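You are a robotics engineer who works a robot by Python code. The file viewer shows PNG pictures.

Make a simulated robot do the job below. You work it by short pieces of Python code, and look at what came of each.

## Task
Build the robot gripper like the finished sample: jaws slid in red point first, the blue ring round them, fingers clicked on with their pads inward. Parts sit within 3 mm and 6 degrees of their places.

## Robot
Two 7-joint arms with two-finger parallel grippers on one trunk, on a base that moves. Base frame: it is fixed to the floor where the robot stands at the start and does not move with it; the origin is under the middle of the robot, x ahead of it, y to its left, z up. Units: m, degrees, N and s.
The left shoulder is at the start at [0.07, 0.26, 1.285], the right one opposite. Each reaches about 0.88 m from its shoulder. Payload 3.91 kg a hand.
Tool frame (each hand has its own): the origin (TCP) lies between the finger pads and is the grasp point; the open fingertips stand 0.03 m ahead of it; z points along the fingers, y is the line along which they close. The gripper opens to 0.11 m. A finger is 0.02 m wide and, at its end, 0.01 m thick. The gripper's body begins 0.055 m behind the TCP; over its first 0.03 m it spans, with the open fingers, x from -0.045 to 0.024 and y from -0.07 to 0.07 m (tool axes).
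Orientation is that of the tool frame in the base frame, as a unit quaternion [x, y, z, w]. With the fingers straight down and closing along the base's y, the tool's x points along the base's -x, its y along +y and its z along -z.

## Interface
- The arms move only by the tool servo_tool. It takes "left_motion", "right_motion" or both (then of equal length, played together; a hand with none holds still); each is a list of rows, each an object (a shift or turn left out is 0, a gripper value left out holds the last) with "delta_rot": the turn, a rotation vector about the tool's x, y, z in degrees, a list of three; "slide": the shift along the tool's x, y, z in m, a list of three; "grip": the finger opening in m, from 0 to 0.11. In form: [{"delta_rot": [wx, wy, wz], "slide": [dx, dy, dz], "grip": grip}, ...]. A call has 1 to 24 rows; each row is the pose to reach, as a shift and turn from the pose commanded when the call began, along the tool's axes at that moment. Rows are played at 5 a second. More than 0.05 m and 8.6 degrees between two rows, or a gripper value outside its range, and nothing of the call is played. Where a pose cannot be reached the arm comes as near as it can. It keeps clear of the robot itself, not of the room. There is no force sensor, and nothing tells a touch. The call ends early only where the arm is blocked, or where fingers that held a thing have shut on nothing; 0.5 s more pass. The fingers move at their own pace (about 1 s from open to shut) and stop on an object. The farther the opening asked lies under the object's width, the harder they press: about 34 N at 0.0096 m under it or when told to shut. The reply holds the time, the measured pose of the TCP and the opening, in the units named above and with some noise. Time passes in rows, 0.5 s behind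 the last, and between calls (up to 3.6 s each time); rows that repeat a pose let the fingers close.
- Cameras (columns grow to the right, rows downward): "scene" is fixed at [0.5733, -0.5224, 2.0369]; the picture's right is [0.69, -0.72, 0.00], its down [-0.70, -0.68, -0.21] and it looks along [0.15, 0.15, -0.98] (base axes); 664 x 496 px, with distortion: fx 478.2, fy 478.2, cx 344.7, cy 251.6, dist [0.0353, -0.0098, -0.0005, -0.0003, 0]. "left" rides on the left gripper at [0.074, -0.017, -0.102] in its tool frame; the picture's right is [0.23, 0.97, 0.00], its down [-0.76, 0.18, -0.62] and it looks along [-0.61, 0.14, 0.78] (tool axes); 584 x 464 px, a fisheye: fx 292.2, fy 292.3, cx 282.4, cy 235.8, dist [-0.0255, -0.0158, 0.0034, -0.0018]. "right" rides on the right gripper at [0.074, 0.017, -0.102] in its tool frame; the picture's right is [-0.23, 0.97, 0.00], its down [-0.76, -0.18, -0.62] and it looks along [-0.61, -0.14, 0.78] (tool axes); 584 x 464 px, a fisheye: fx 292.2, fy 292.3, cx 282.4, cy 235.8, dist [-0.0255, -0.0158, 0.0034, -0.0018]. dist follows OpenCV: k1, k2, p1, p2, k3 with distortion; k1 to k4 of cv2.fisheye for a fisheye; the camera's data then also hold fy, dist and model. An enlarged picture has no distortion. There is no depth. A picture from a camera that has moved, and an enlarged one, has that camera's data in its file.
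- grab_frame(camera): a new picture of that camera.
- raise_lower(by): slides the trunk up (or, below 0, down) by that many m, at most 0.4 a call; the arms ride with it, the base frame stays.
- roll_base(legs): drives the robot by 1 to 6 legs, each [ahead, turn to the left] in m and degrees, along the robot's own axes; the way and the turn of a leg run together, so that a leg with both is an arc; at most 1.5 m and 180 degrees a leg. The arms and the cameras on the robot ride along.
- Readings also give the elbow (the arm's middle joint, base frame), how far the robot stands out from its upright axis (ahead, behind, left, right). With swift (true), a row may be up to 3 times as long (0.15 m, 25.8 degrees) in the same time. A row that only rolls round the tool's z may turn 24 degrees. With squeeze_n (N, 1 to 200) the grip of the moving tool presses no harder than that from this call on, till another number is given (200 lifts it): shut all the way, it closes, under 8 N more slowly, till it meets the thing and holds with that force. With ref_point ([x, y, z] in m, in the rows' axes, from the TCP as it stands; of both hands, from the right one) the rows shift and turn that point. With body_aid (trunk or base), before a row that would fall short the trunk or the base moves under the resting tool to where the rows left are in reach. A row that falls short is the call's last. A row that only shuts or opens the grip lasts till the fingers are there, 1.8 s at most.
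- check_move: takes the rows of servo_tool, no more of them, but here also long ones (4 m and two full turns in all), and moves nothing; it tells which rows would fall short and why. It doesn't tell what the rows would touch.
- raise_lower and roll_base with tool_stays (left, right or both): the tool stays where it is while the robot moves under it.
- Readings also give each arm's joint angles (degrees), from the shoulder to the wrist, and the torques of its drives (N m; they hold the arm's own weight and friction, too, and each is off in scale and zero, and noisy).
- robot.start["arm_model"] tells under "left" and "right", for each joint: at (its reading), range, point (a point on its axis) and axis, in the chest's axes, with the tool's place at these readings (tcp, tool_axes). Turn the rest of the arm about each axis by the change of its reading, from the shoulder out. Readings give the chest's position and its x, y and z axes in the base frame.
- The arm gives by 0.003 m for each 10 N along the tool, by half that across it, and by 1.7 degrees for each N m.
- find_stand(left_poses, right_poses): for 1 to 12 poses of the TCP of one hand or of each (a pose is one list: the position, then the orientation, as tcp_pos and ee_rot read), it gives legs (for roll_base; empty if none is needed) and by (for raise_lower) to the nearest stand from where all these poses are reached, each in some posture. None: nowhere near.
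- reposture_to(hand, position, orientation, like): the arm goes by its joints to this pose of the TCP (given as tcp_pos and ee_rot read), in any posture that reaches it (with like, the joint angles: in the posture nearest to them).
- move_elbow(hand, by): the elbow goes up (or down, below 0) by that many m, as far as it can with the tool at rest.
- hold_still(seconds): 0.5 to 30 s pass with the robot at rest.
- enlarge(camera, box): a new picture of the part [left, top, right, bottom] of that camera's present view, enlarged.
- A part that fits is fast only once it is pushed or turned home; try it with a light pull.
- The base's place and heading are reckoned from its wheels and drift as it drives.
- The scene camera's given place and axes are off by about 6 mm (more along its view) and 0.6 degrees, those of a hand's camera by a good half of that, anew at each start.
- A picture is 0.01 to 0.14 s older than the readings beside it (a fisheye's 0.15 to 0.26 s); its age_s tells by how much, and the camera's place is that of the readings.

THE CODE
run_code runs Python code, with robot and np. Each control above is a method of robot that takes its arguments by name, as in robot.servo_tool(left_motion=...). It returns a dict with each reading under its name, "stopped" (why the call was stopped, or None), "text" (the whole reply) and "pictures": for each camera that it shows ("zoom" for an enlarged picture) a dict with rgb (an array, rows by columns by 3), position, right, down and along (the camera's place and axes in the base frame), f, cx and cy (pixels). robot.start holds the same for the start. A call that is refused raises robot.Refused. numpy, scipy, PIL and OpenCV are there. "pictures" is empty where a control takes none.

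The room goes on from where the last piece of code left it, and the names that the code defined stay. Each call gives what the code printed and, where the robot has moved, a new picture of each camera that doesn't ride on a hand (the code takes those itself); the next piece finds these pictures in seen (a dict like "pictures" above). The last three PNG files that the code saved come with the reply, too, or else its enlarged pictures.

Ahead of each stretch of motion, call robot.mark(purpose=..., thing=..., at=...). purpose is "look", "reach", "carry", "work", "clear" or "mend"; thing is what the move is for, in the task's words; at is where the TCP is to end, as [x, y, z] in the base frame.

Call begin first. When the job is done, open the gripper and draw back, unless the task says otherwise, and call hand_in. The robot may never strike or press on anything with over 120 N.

Request:
begin()

```text
The code runs in /workdir/runs/start0.
t: 0.0
left_tcp_pos: [0.3857, 0.0295, 1.2614]
left_ee_rot: [0.0, 1.0, 0.0, 0.0]
left_width: 0.11
left_joint angles: [133.4, 7.4, -94.6, 112.0, -72.7, 40.0, -160.8]
left_joint torques: [23.88, 5.81, 4.96, -4.59, 0.08, -0.02, -0.23]
left_elbow: [0.346, 0.2799, 1.5458]
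right_tcp_pos: [0.4202, -0.4729, 1.1796]
right_ee_rot: [0.0, 1.0, -0.001, -0.001]
right_width: 0.1105
right_joint angles: [-21.8, 130.6, 17.7, 114.2, -64.5, 29.6, 135.3]
right_joint torques: [11.37, 12.96, 8.43, -4.45, -0.03, -0.03, 0.01]
right_elbow: [0.1935, -0.5417, 1.5101]
trunk travel left (down, up): [-0.795, 0.145]
robot x, y, heading: [0.0003, 0.002, 0.1]
stands out: [0.475, 0.284, 0.342, 0.625]
chest position: [0.0011, -0.0016, 1.2845]
chest axes: [[1.0, 0.0, -0.0001], [0.0, 1.0, 0.0002], [0.0001, -0.0002, 1.0]]
at 0 s; pictures: scene
```

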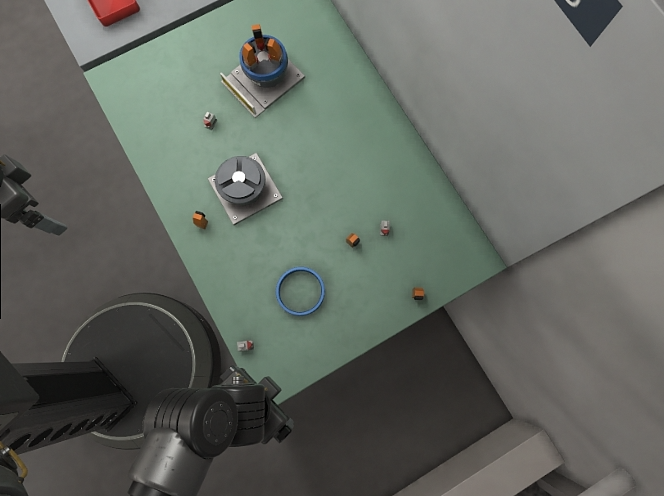

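```python
import json
print({k:(v if k not in('pictures',) else list(v.keys())) for k,v in robot.start.items()})
p=robot.start['pictures']['scene']
print({k:v for k,v in p.items() if k!='rgb'})
from PIL import Image
def zoom(cam,box,name=None):
    r=robot.enlarge(camera=cam,box=box)
    z=r['pictures']['zoom']
    if name: Image.fromarray(z['rgb']).save(name)
    return z
zs=zoom('scene',[210,15,320,125],'z1.png')
zb=zoom('scene',[195,135,295,235],'z2.png')
print({k:v for k,v in zs.items() if k!='rgb'}, zs['rgb'].shape)
```

```text
{'stopped': None, 'text': 't: 0.0\nleft_tcp_pos: [0.3857, 0.0295, 1.2614]\nleft_ee_rot: [0.0, 1.0, 0.0, 0.0]\nleft_width: 0.11\nleft_joint angles: [133.4, 7.4, -94.6, 112.0, -72.7, 40.0, -160.8]\nleft_joint torques: [23.88, 5.81, 4.96, -4.59, 0.08, -0.02, -0.23]\nleft_elbow: [0.346, 0.2799, 1.5458]\nright_tcp_pos: [0.4202, -0.4729, 1.1796]\nright_ee_rot: [0.0, 1.0, -0.001, -0.001]\nright_width: 0.1105\nright_joint angles: [-21.8, 130.6, 17.7, 114.2, -64.5, 29.6, 135.3]\nright_joint torques: [11.37, 12.96, 8.43, -4.45, -0.03, -0.03, 0.01]\nright_elbow: [0.1935, -0.5417, 1.5101]\ntrunk travel left (down, up): [-0.795, 0.145]\nrobot x, y, heading: [0.0003, 0.002, 0.1]\nstands out: [0.475, 0.284, 0.342, 0.625]\nchest position: [0.0011, -0.0016, 1.2845]\nchest axes: [[1.0, 0.0, -0.0001], [0.0, 1.0, 0.0002], [0.0001, -0.0002, 1.0]]', 't': 0.0, 'left_tcp_pos': [0.3857, 0.0295, 1.2614], 'left_ee_rot': [0.0, 1.0, 0.0, 0.0], 'left_width': 0.11, 'left_joint angles': [133.4, 7.4, -94.6, 112.0, -72.7, 40.0, -160.8], 'left_joint torques': [23.88, 5.81, 4.96, -4.59, 0.08, -0.02, -0.23], 'left_elbow': [0.346, 0.2799, 1.5458], 'right_tcp_pos': [0.4202, -0.4729, 1.1796], 'right_ee_rot': [0.0, 1.0, -0.001, -0.001], 'right_width': 0.1105, 'right_joint angles':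 [-21.8, 130.6, 17.7, 114.2, -64.5, 29.6, 135.3], 'right_joint torques': [11.37, 12.96, 8.43, -4.45, -0.03, -0.03, 0.01], 'right_elbow': [0.1935, -0.5417, 1.5101], 'trunk travel left (down, up)': [-0.795, 0.145], 'robot x, y, heading': [0.0003, 0.002, 0.1], 'stands out': [0.475, 0.284, 0.342, 0.625], 'chest position': [0.0011, -0.0016, 1.2845], 'chest axes': [[1.0, 0.0, -0.0001], [0.0, 1.0, 0.0002], [0.0001, -0.0002, 1.0]], 'pictures': ['scene', 'right', 'left'], 'arm_model': {'left': {'at': [133.42, 7.4, -94.56, 112.02, -72.71, 40.05, -160.78], 'range': [[-66.0, 170.0], [-23.0, 147.0], [-147.0, 147.0], [2.0, 144.0], [-84.0, 84.0], [-115.0, 115.0], [-172.0, 172.0]], 'point': [[0.0698, 0.188, 0.0], [0.0698, 0.2604, 0.0], [0.1516, 0.275, 0.0774], [0.3469, 0.2785, 0.259], [0.3385, 0.0468, 0.2262], [0.3856, 0.0304, 0.1669], [0.3856, 0.0304, 0.1119]], 'axis': [[0.0, -1.0, 0.0002], [-0.6875, 0.0001, 0.7262], [-0.7201, -0.1289, -0.6818], [0.6779, 0.0786, -0.7309], [-0.723, 0.2512, -0.6436], [0.3285, 0.9445, -0.0004], [0.0, 0.0005, 1.0]], 'slides': [False, False, False, False, False, False, False], 'tcp': [0.3856, 0.0303, -0.0231], 'tool_axes': [[-1.0, -0.0007, 0.0], [-0.0007, 1.0, -0.0005], [0.0, -0.0005, -1.0]]}, 'right': {'at': [-21.8, 130.59, 17.7, 114.19, -64.47, 29.59, 135.31], 'range': [[-66.0, 170.0], [-23.0, 147.0], [-147.0, 147.0], [2.0, 144.0], [-84.0, 84.0], [-115.0, 115.0], [-172.0, 172.0]], 'point': [[0.0698, -0.1875, 0.0001], [0.0698, -0.2599, 0.0001], [0.0972, -0.3461, 0.0687], [0.1913, -0.5411, 0.2245], [0.3929, -0.446, 0.1529], [0.4201, -0.4729, 0.0855], [0.4201, -0.4729, 0.0305]], 'axis': [[0.0, -1.0, 0.0002], [-0.9286, 0.0001, 0.3712], [0.2415, -0.7593, 0.6043], [-0.0138, 0.62, 0.7845], [0.6179, -0.6115, 0.4942], [0.7034, 0.7107, 0.0], [0.0002, -0.0003, -1.0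]], 'slides': [False, False, False, False, False, False, False], 'tcp': [0.4202, -0.473, -0.1045], 'tool_axes': [[-1.0, 0.0002, -0.0002], [0.0002, 1.0, -0.0003], [0.0002, -0.0003, -1.0]]}}}
{'position': array([ 0.5733, -0.5224,  2.0369]), 'right': array([ 0.6941, -0.7199,  0.    ]), 'down': array([-0.7038, -0.6786, -0.21  ]), 'along': array([ 0.1512,  0.1457, -0.9777]), 'f': 478.2, 'cx': 344.7, 'cy': 251.6, 'fy': 478.2, 'dist': array([ 0.0353, -0.0098, -0.0005, -0.0003,  0.    ]), 'model': 'radial', 'age_s': 0.033}
{'position': array([ 0.5733, -0.5224,  2.0369]), 'right': array([ 0.6941, -0.7199,  0.    ]), 'down': array([-0.7038, -0.6786, -0.21  ]), 'along': array([ 0.1512,  0.1457, -0.9777]), 'f': 2191.0, 'cx': 694.9, 'cy': 1074.7, 'age_s': 0.033} (498, 664, 3)
at 0 s; pictures: z1.png, z2.png
```

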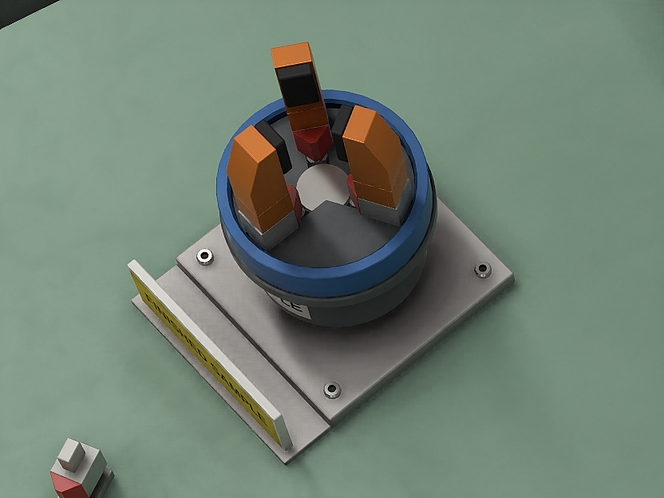

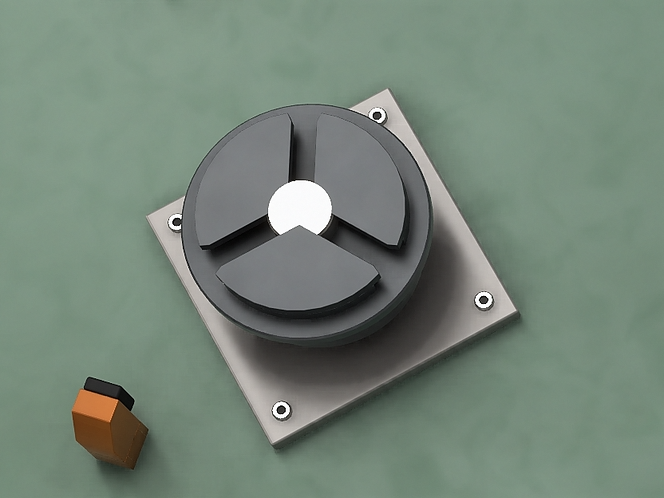

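```python
parts={'jA':(209,121),'jB':(385,228),'jC':(246,346),'fA':(200,220),'fB':(353,240),'fC':(418,294)}
Z={}
ims=[]
for k,(u,v) in parts.items():
    Z[k]=zoom('scene',[u-24,v-18,u+24,v+18])
    ims.append(Z[k]['rgb'])
    print(k,Z[k]['f'],Z[k]['cx'],Z[k]['cy'],Z[k]['rgb'].shape)
Image.fromarray(np.hstack(ims[:3])).save('z1.png')
Image.fromarray(np.hstack(ims[3:])).save('z2.png')
l=robot.grab_frame(camera='left')['pictures']['left']; r=robot.grab_frame(camera='right')['pictures']['right']
Image.fromarray(np.hstack([l['rgb'],r['rgb']])).save('z3.png')
print({k:v for k,v in l.items() if k!='rgb'})
print({k:v for k,v in r.items() if k!='rgb'})
```

```text
jA 6637.8 2204.5 2050.7 (498, 664, 3)
jB 6622.8 -226.0 575.8 (498, 664, 3)
jC 6622.8 1694.9 -1054.8 (498, 664, 3)
fA 6637.8 2332.9 685.8 (498, 664, 3)
fB 6611.5 217.5 409.6 (498, 664, 3)
fC 6622.8 -682.1 -337.8 (498, 664, 3)
{'position': array([0.3124, 0.0121, 1.3641]), 'right': array([-0.2269,  0.9739, -0.0015]), 'down': array([0.7619, 0.1784, 0.6228]), 'along': array([ 0.6068,  0.1401, -0.7824]), 'f': 292.2, 'cx': 282.4, 'cy': 235.8, 'fy': 292.3, 'dist': array([-0.0255, -0.0158,  0.0034, -0.0018]), 'model': 'fisheye', 'age_s': 0.2}
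{'position': array([ 0.3462, -0.4568,  1.2814]), 'right': array([2.283e-01, 9.736e-01, 6.000e-04]), 'down': array([ 0.7618, -0.1791,  0.6225]), 'along': array([ 0.6062, -0.1416, -0.7826]), 'f': 292.2, 'cx': 282.4, 'cy': 235.8, 'fy': 292.3, 'dist': array([-0.0255, -0.0158,  0.0034, -0.0018]), 'model': 'fisheye', 'age_s': 0.207}
at 0 s; pictures: z1.png, z2.png, z3.png
```

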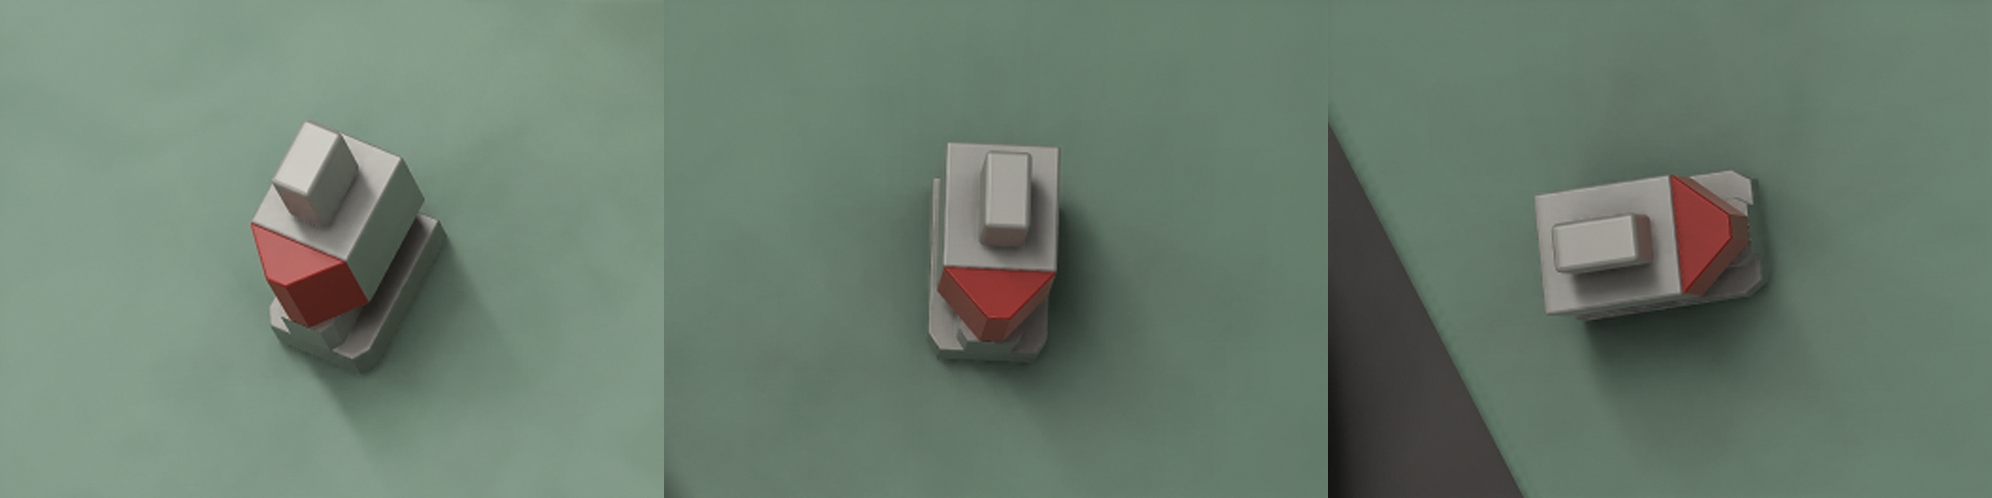

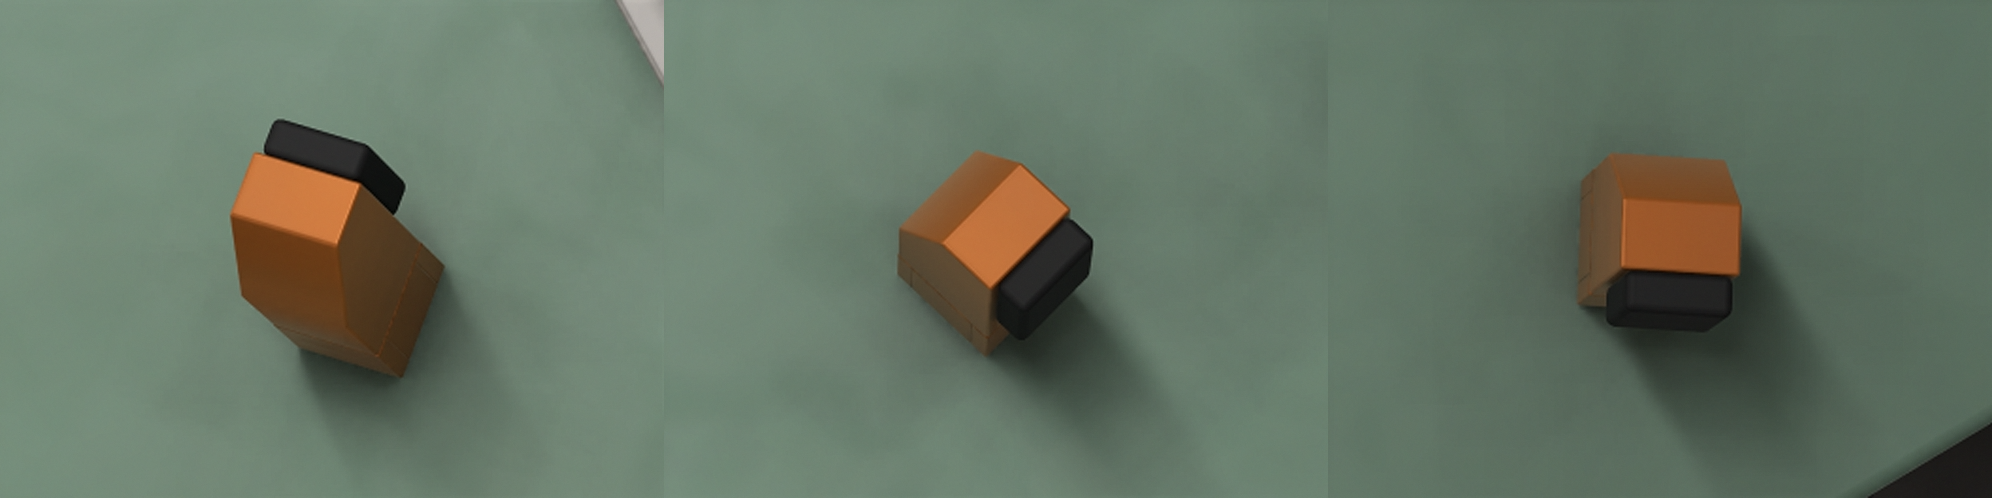

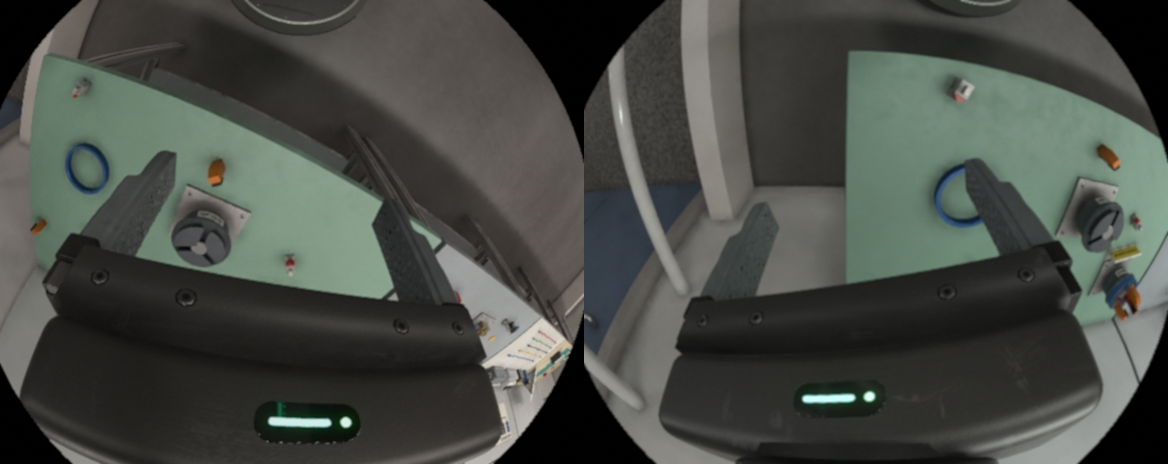

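```python
zl=zoom('left',[155,175,275,275],'z1.png')
zr=zoom('right',[460,170,560,260],'z2.png')
zr2=zoom('right',[495,235,575,325],'z3.png')
for z in (zl,zr,zr2): print({k:v for k,v in z.items() if k!='rgb'},z['rgb'].shape)
```

```text
{'position': array([0.3124, 0.0121, 1.3641]), 'right': array([-0.2269,  0.9739, -0.0015]), 'down': array([0.7619, 0.1784, 0.6228]), 'along': array([ 0.6068,  0.1401, -0.7824]), 'f': 1291.4, 'cx': 616.3, 'cy': 344.8, 'age_s': 0.2} (584, 584, 3)
{'position': array([ 0.3462, -0.4568,  1.2814]), 'right': array([2.283e-01, 9.736e-01, 6.000e-04]), 'down': array([ 0.7618, -0.1791,  0.6225]), 'along': array([ 0.6062, -0.1416, -0.7826]), 'f': 669.5, 'cx': -474.3, 'cy': 372.7, 'age_s': 0.207} (584, 584, 3)
{'position': array([ 0.3462, -0.4568,  1.2814]), 'right': array([2.283e-01, 9.736e-01, 6.000e-04]), 'down': array([ 0.7618, -0.1791,  0.6225]), 'along': array([ 0.6062, -0.1416, -0.7826]), 'f': 591.7, 'cx': -541.7, 'cy': 121.8, 'age_s': 0.207} (584, 584, 3)
at 0 s; pictures: z1.png, z2.png, z3.png
```

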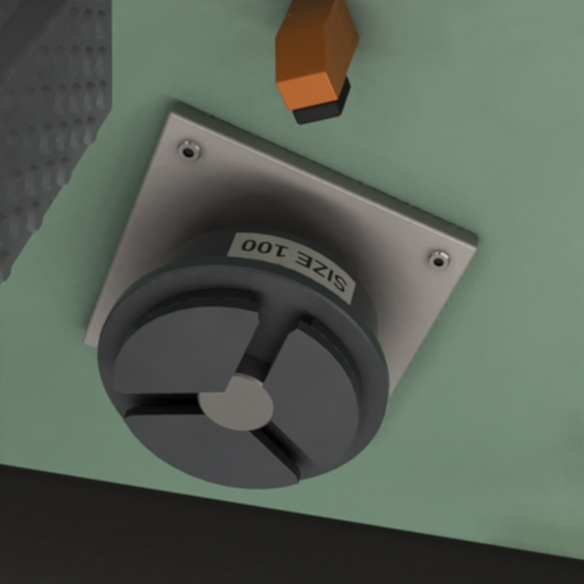

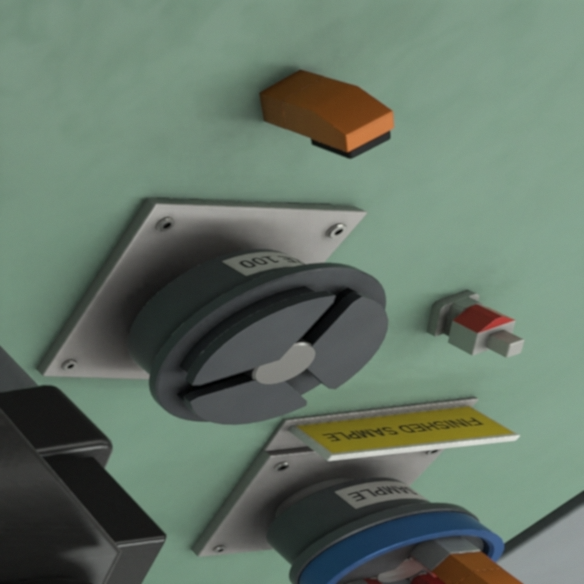

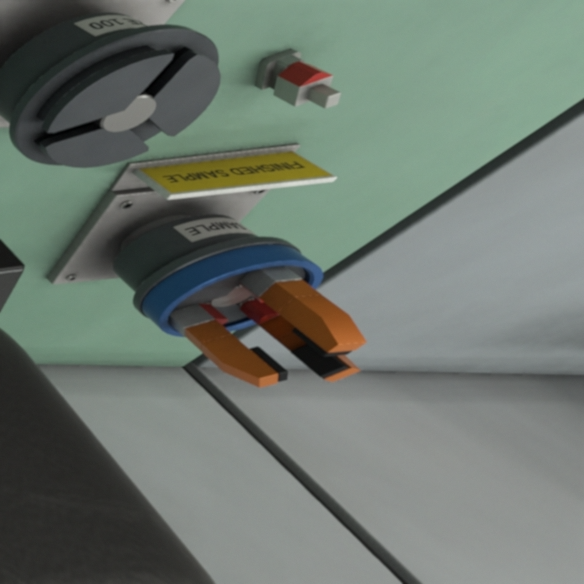

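```python
import cv2
from scipy.spatial.transform import Rotation as Rot
from scipy.optimize import least_squares
np.set_printoptions(precision=4,suppress=True,linewidth=150)
def camR(p): return np.array([p['right'],p['down'],p['along']],float).T
def ray(p,u,v):
    f=p['f'];fy=p.get('fy',f)
    K=np.array([[f,0,p['cx']],[0,fy,p['cy']],[0,0,1.]])
    m=p.get('model')
    pt=np.array([[[u,v]]],float)
    if m=='fisheye': x,y=cv2.fisheye.undistortPoints(pt,K,np.array(p['dist'],float))[0,0]
    elif m: x,y=cv2.undistortPoints(pt,K,np.array(p['dist'],float))[0,0]
    else: x,y=(u-p['cx'])/f,(v-p['cy'])/fy
    d=camR(p)@np.array([x,y,1.]); return np.array(p['position'],float),d/np.linalg.norm(d)
def proj(p,P):
    P=np.atleast_2d(np.array(P,float))
    c=(P-np.array(p['position']))@np.linalg.inv(camR(p)).T
    f=p['f'];fy=p.get('fy',f)
    K=np.array([[f,0,p['cx']],[0,fy,p['cy']],[0,0,1.]])
    m=p.get('model')
    if m=='fisheye': return cv2.fisheye.projectPoints(c[None],np.zeros(3),np.zeros(3),K,np.array(p['dist'],float))[0][0]
    if m: return cv2.projectPoints(c,np.zeros(3),np.zeros(3),K,np.array(p['dist'],float))[0][:,0]
    return np.c_[c[:,0]/c[:,2]*f+p['cx'],c[:,1]/c[:,2]*fy+p['cy']]
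def onz(p,u,v,z):
    o,d=ray(p,u,v); return o+d*(z-o[2])/d[2]
def tri(obs):
    A=np.zeros((3,3));b=np.zeros(3);rs=[]
    for p,u,v in obs:
        o,d=ray(p,u,v);M=np.eye(3)-np.outer(d,d);A+=M;b+=M@o;rs.append((o,M))
    X=np.linalg.solve(A,b)
    return X,[round(float(np.linalg.norm(M@(X-o))),4) for o,M in rs]
print('screw NR',tri([(zb,281,410),(zl,188,151),(zr,165,224)]))
print('screw NL',tri([(zb,176,222),(zl,438,260),(zr,338,230)]))
print('screw FR',tri([(zb,484,300),(zr,69,365)]))
print('corner NR',tri([(zb,272,445),(zl,171,112),(zr,156,204)]))
print('corner NL',tri([(zb,146,216),(zl,477,247),(zr,365,211)]))
print('corner FR',tri([(zb,519,312),(zl,85,343),(zr,43,375)]))
print('tip',tri([(zb,299,225),(zl,225,393),(zr,283,357)]))
print('disc',tri([(zb,300,209),(zl,236,402),(zr,284,363)]))
```

```text
screw NR (array([ 0.6239, -0.0998,  0.8886]), [0.0054, 0.0034, 0.0039])
screw NL (array([0.6554, 0.0111, 0.8875]), [0.0055, 0.0033, 0.0034])
screw FR (array([ 0.7363, -0.1284,  0.8872]), [0.0033, 0.0033])
corner NR (array([ 0.6086, -0.1082,  0.886 ]), [0.0049, 0.0034, 0.004])
corner NL (array([0.6477, 0.027 , 0.8826]), [0.0054, 0.0031, 0.0036])
corner FR (array([ 0.7422, -0.146 ,  0.8864]), [0.0036, 0.0028, 0.0025])
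tip (array([ 0.6889, -0.0646,  0.9598]), [0.0042, 0.0026, 0.002])
disc (array([ 0.695 , -0.0598,  0.9585]), [0.0054, 0.0033, 0.0026])
at 0 s; pictures: none, as the robot has not moved
```

```python
from PIL import ImageDraw
def show(p,name,box=None,s=2,pts=None,lines=None,grid=50):
    im=Image.fromarray(p['rgb'])
    if box is None: box=[0,0,im.size[0],im.size[1]]
    im=im.crop(box).resize((int((box[2]-box[0])*s),int((box[3]-box[1])*s)),Image.BICUBIC)
    d=ImageDraw.Draw(im)
    T=lambda u,v:((u+0.5-box[0])*s-0.5,(v+0.5-box[1])*s-0.5)
    if grid:
        for u in range(-(-box[0]//grid)*grid,box[2],grid):
            x=T(u,0)[0]; d.line([(x,0),(x,8)],fill=(255,255,0)); d.text((x+2,8),str(u),fill=(255,255,0))
            for v in range(-(-box[1]//grid)*grid,box[3],grid):
                x,y=T(u,v); d.line([(x-2,y),(x+2,y)],fill=(255,255,0)); d.line([(x,y-2),(x,y+2)],fill=(255,255,0))
        for v in range(-(-box[1]//grid)*grid,box[3],grid):
            y=T(0,v)[1]; d.text((2,y-5),str(v),fill=(255,255,0))
    if lines is not None:
        for L in lines: d.line([T(*q) for q in L],fill=(0,255,255),width=1)
    if pts is not None:
        for q in pts:
            x,y=T(*q); d.ellipse([x-3,y-3,x+3,y+3],outline=(255,0,255))
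    if name: im.save(name)
    return im
zl2=zoom('left',[163,200,243,280])
show(zl2,'z1.png')
zlj=zoom('left',[260,235,320,295])
zrj=zoom('right',[345,60,405,120])
Image.fromarray(np.hstack([np.array(show(zlj,None,s=1.5)),np.array(show(zrj,None,s=1.5))])).save('z2.png')
zs2=zoom('scene',[225,18,305,98])
show(zs2,'z3.png')
for z in (zl2,zlj,zrj,zs2): print({k:v for k,v in z.items() if k in('f','cx','cy')},z['rgb'].shape)
```

```text
{'f': 1924.3, 'cx': 844.8, 'cy': 261.8} (584, 584, 3)
{'f': 2178.6, 'cx': 233.4, 'cy': 69.4} (584, 584, 3)
{'f': 1761.8, 'cx': -379.3, 'cy': 1338.6} (584, 584, 3)
{'f': 3017.2, 'cx': 831.2, 'cy': 1460.9} (498, 664, 3)
at 0 s; pictures: z1.png, z2.png, z3.png
```

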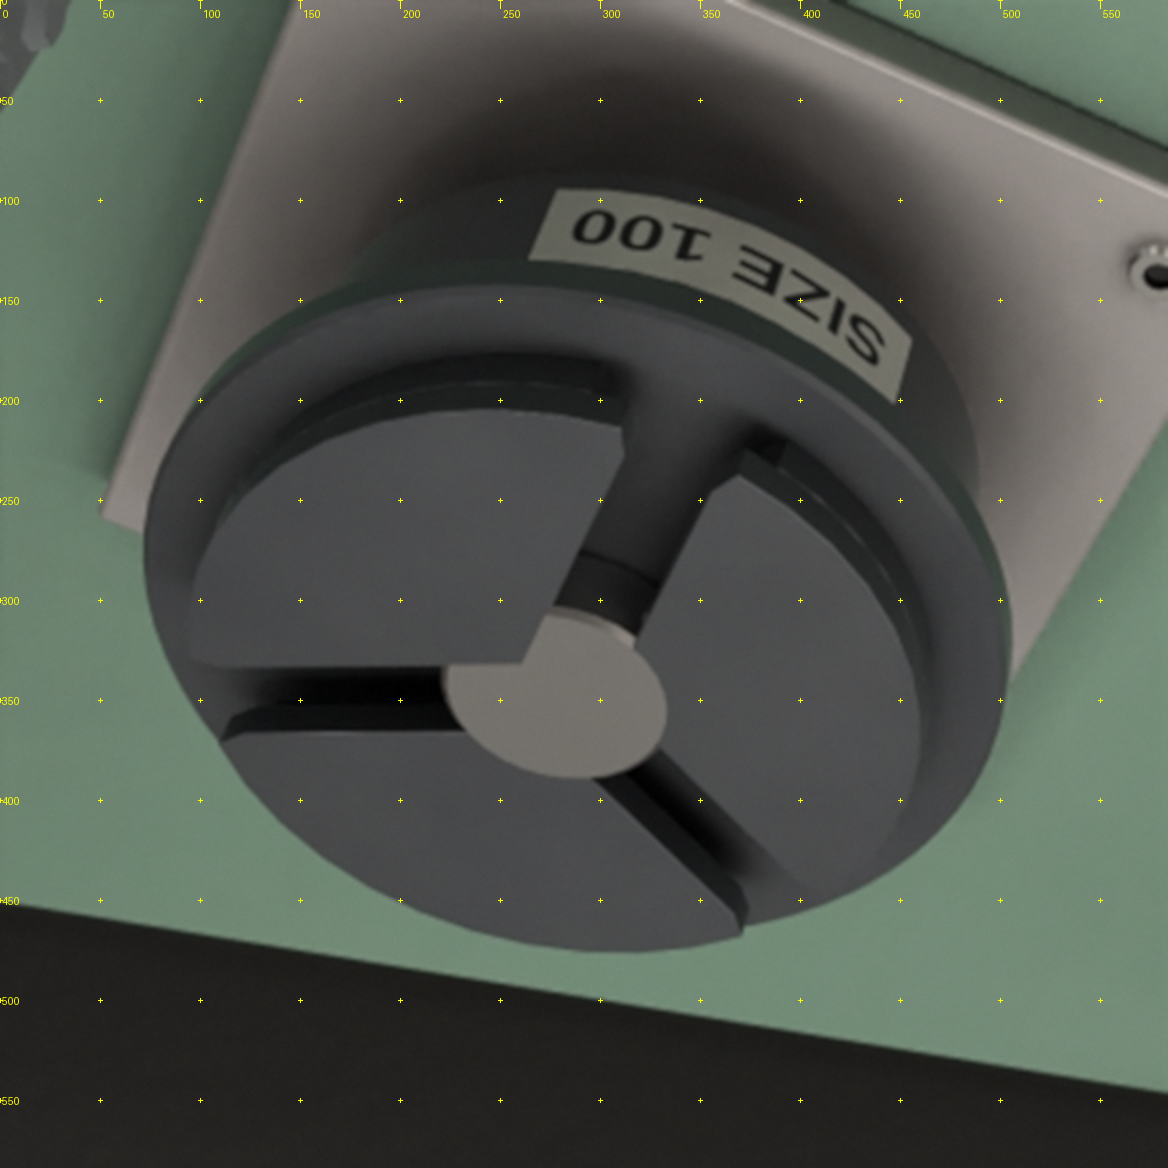

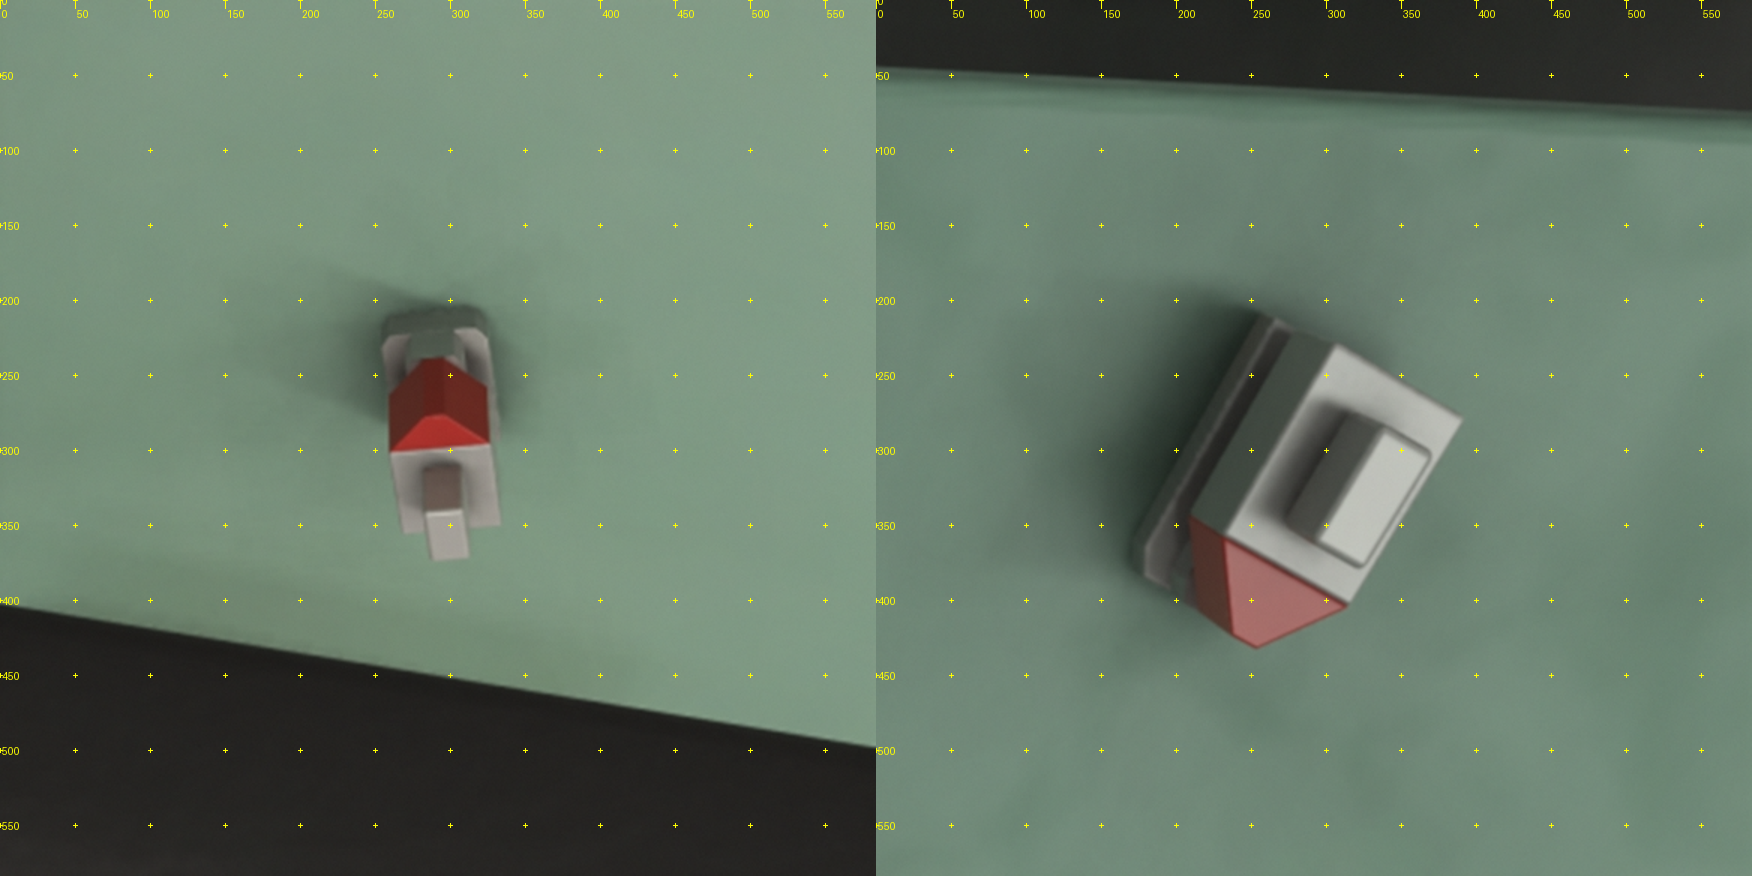

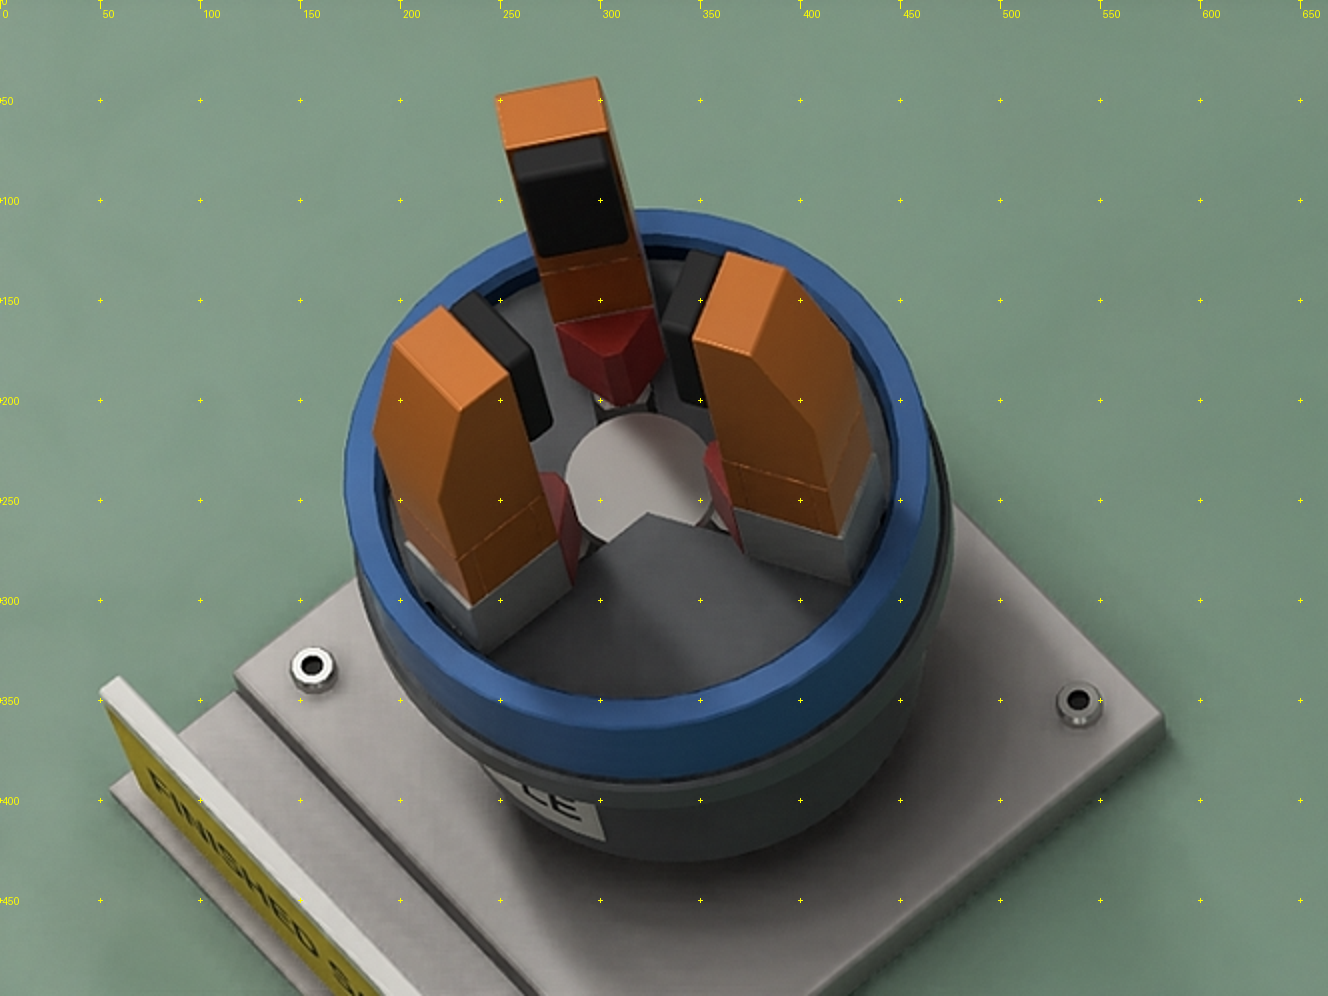

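```python
c={}
for n,(a,b) in {'RL':((207,197),(391.3,278.7)),'FL':((342,176),(314.7,402)),'RR':((219,314),(307.3,230)),'FR':((353,293),(232.7,357.3))}.items():
    c[n],e=tri([(Z['jC'],*a),(zrj,*b)]);print(n,c[n],e)
print(np.linalg.norm(c['RL']-c['RR']),np.linalg.norm(c['RL']-c['FL']))
S0=robot.start['pictures']['scene']
for k,(u,v) in parts.items(): print(k,onz(S0,u,v,0.90))
print('ring',onz(S0,300.5,291.5,0.89))
for q in [(83,70),(275,405),(507,267),(330,0)]: print('table',onz(S0,*q,0.878))
R0=robot.start['pictures']['right'];L0=robot.start['pictures']['left']
print('corner', tri([(R0,849-584,52),(L0,46,55)]))
zb2=zoom('scene',[200,145,284,229]); show(zb2,'z1.png')
zring=zoom('scene',[260,255,340,330]); show(zring,'z2.png')
zringl=zoom('left',[55,135,120,200]); zringr=zoom('right',[335,150,425,240])
Image.fromarray(np.hstack([np.array(show(zringl,None,s=1.5)),np.array(show(zringr,None,s=1.5))])).save('z3.png')
```

```text
RL [ 0.4232 -0.3286  0.9148] [0.0041, 0.0041]
FL [ 0.4408 -0.3422  0.9155] [0.0038, 0.0038]
RR [ 0.4117 -0.3444  0.9178] [0.004, 0.004]
FR [ 0.4291 -0.3579  0.9188] [0.0038, 0.0038]
0.01972929969783593 0.022273080411247335
jA [0.7541 0.1358 0.9   ]
jB [ 0.8605 -0.3831  0.9   ]
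jC [ 0.428  -0.3436  0.9   ]
fA [ 0.5594 -0.0419  0.9   ]
fB [ 0.7841 -0.3475  0.9   ]
fC [ 0.796  -0.5506  0.9   ]
ring [ 0.606  -0.3431  0.89  ]
table [0.625  0.4934 0.878 ]
table [ 0.3798 -0.4854  0.878 ]
table [ 1.001  -0.6632  0.878 ]
table [1.2365 0.1732 0.878 ]
corner (array([ 0.3489, -0.4827,  0.8689]), [0.0058, 0.0058])
at 0 s; pictures: z1.png, z2.png, z3.png
```

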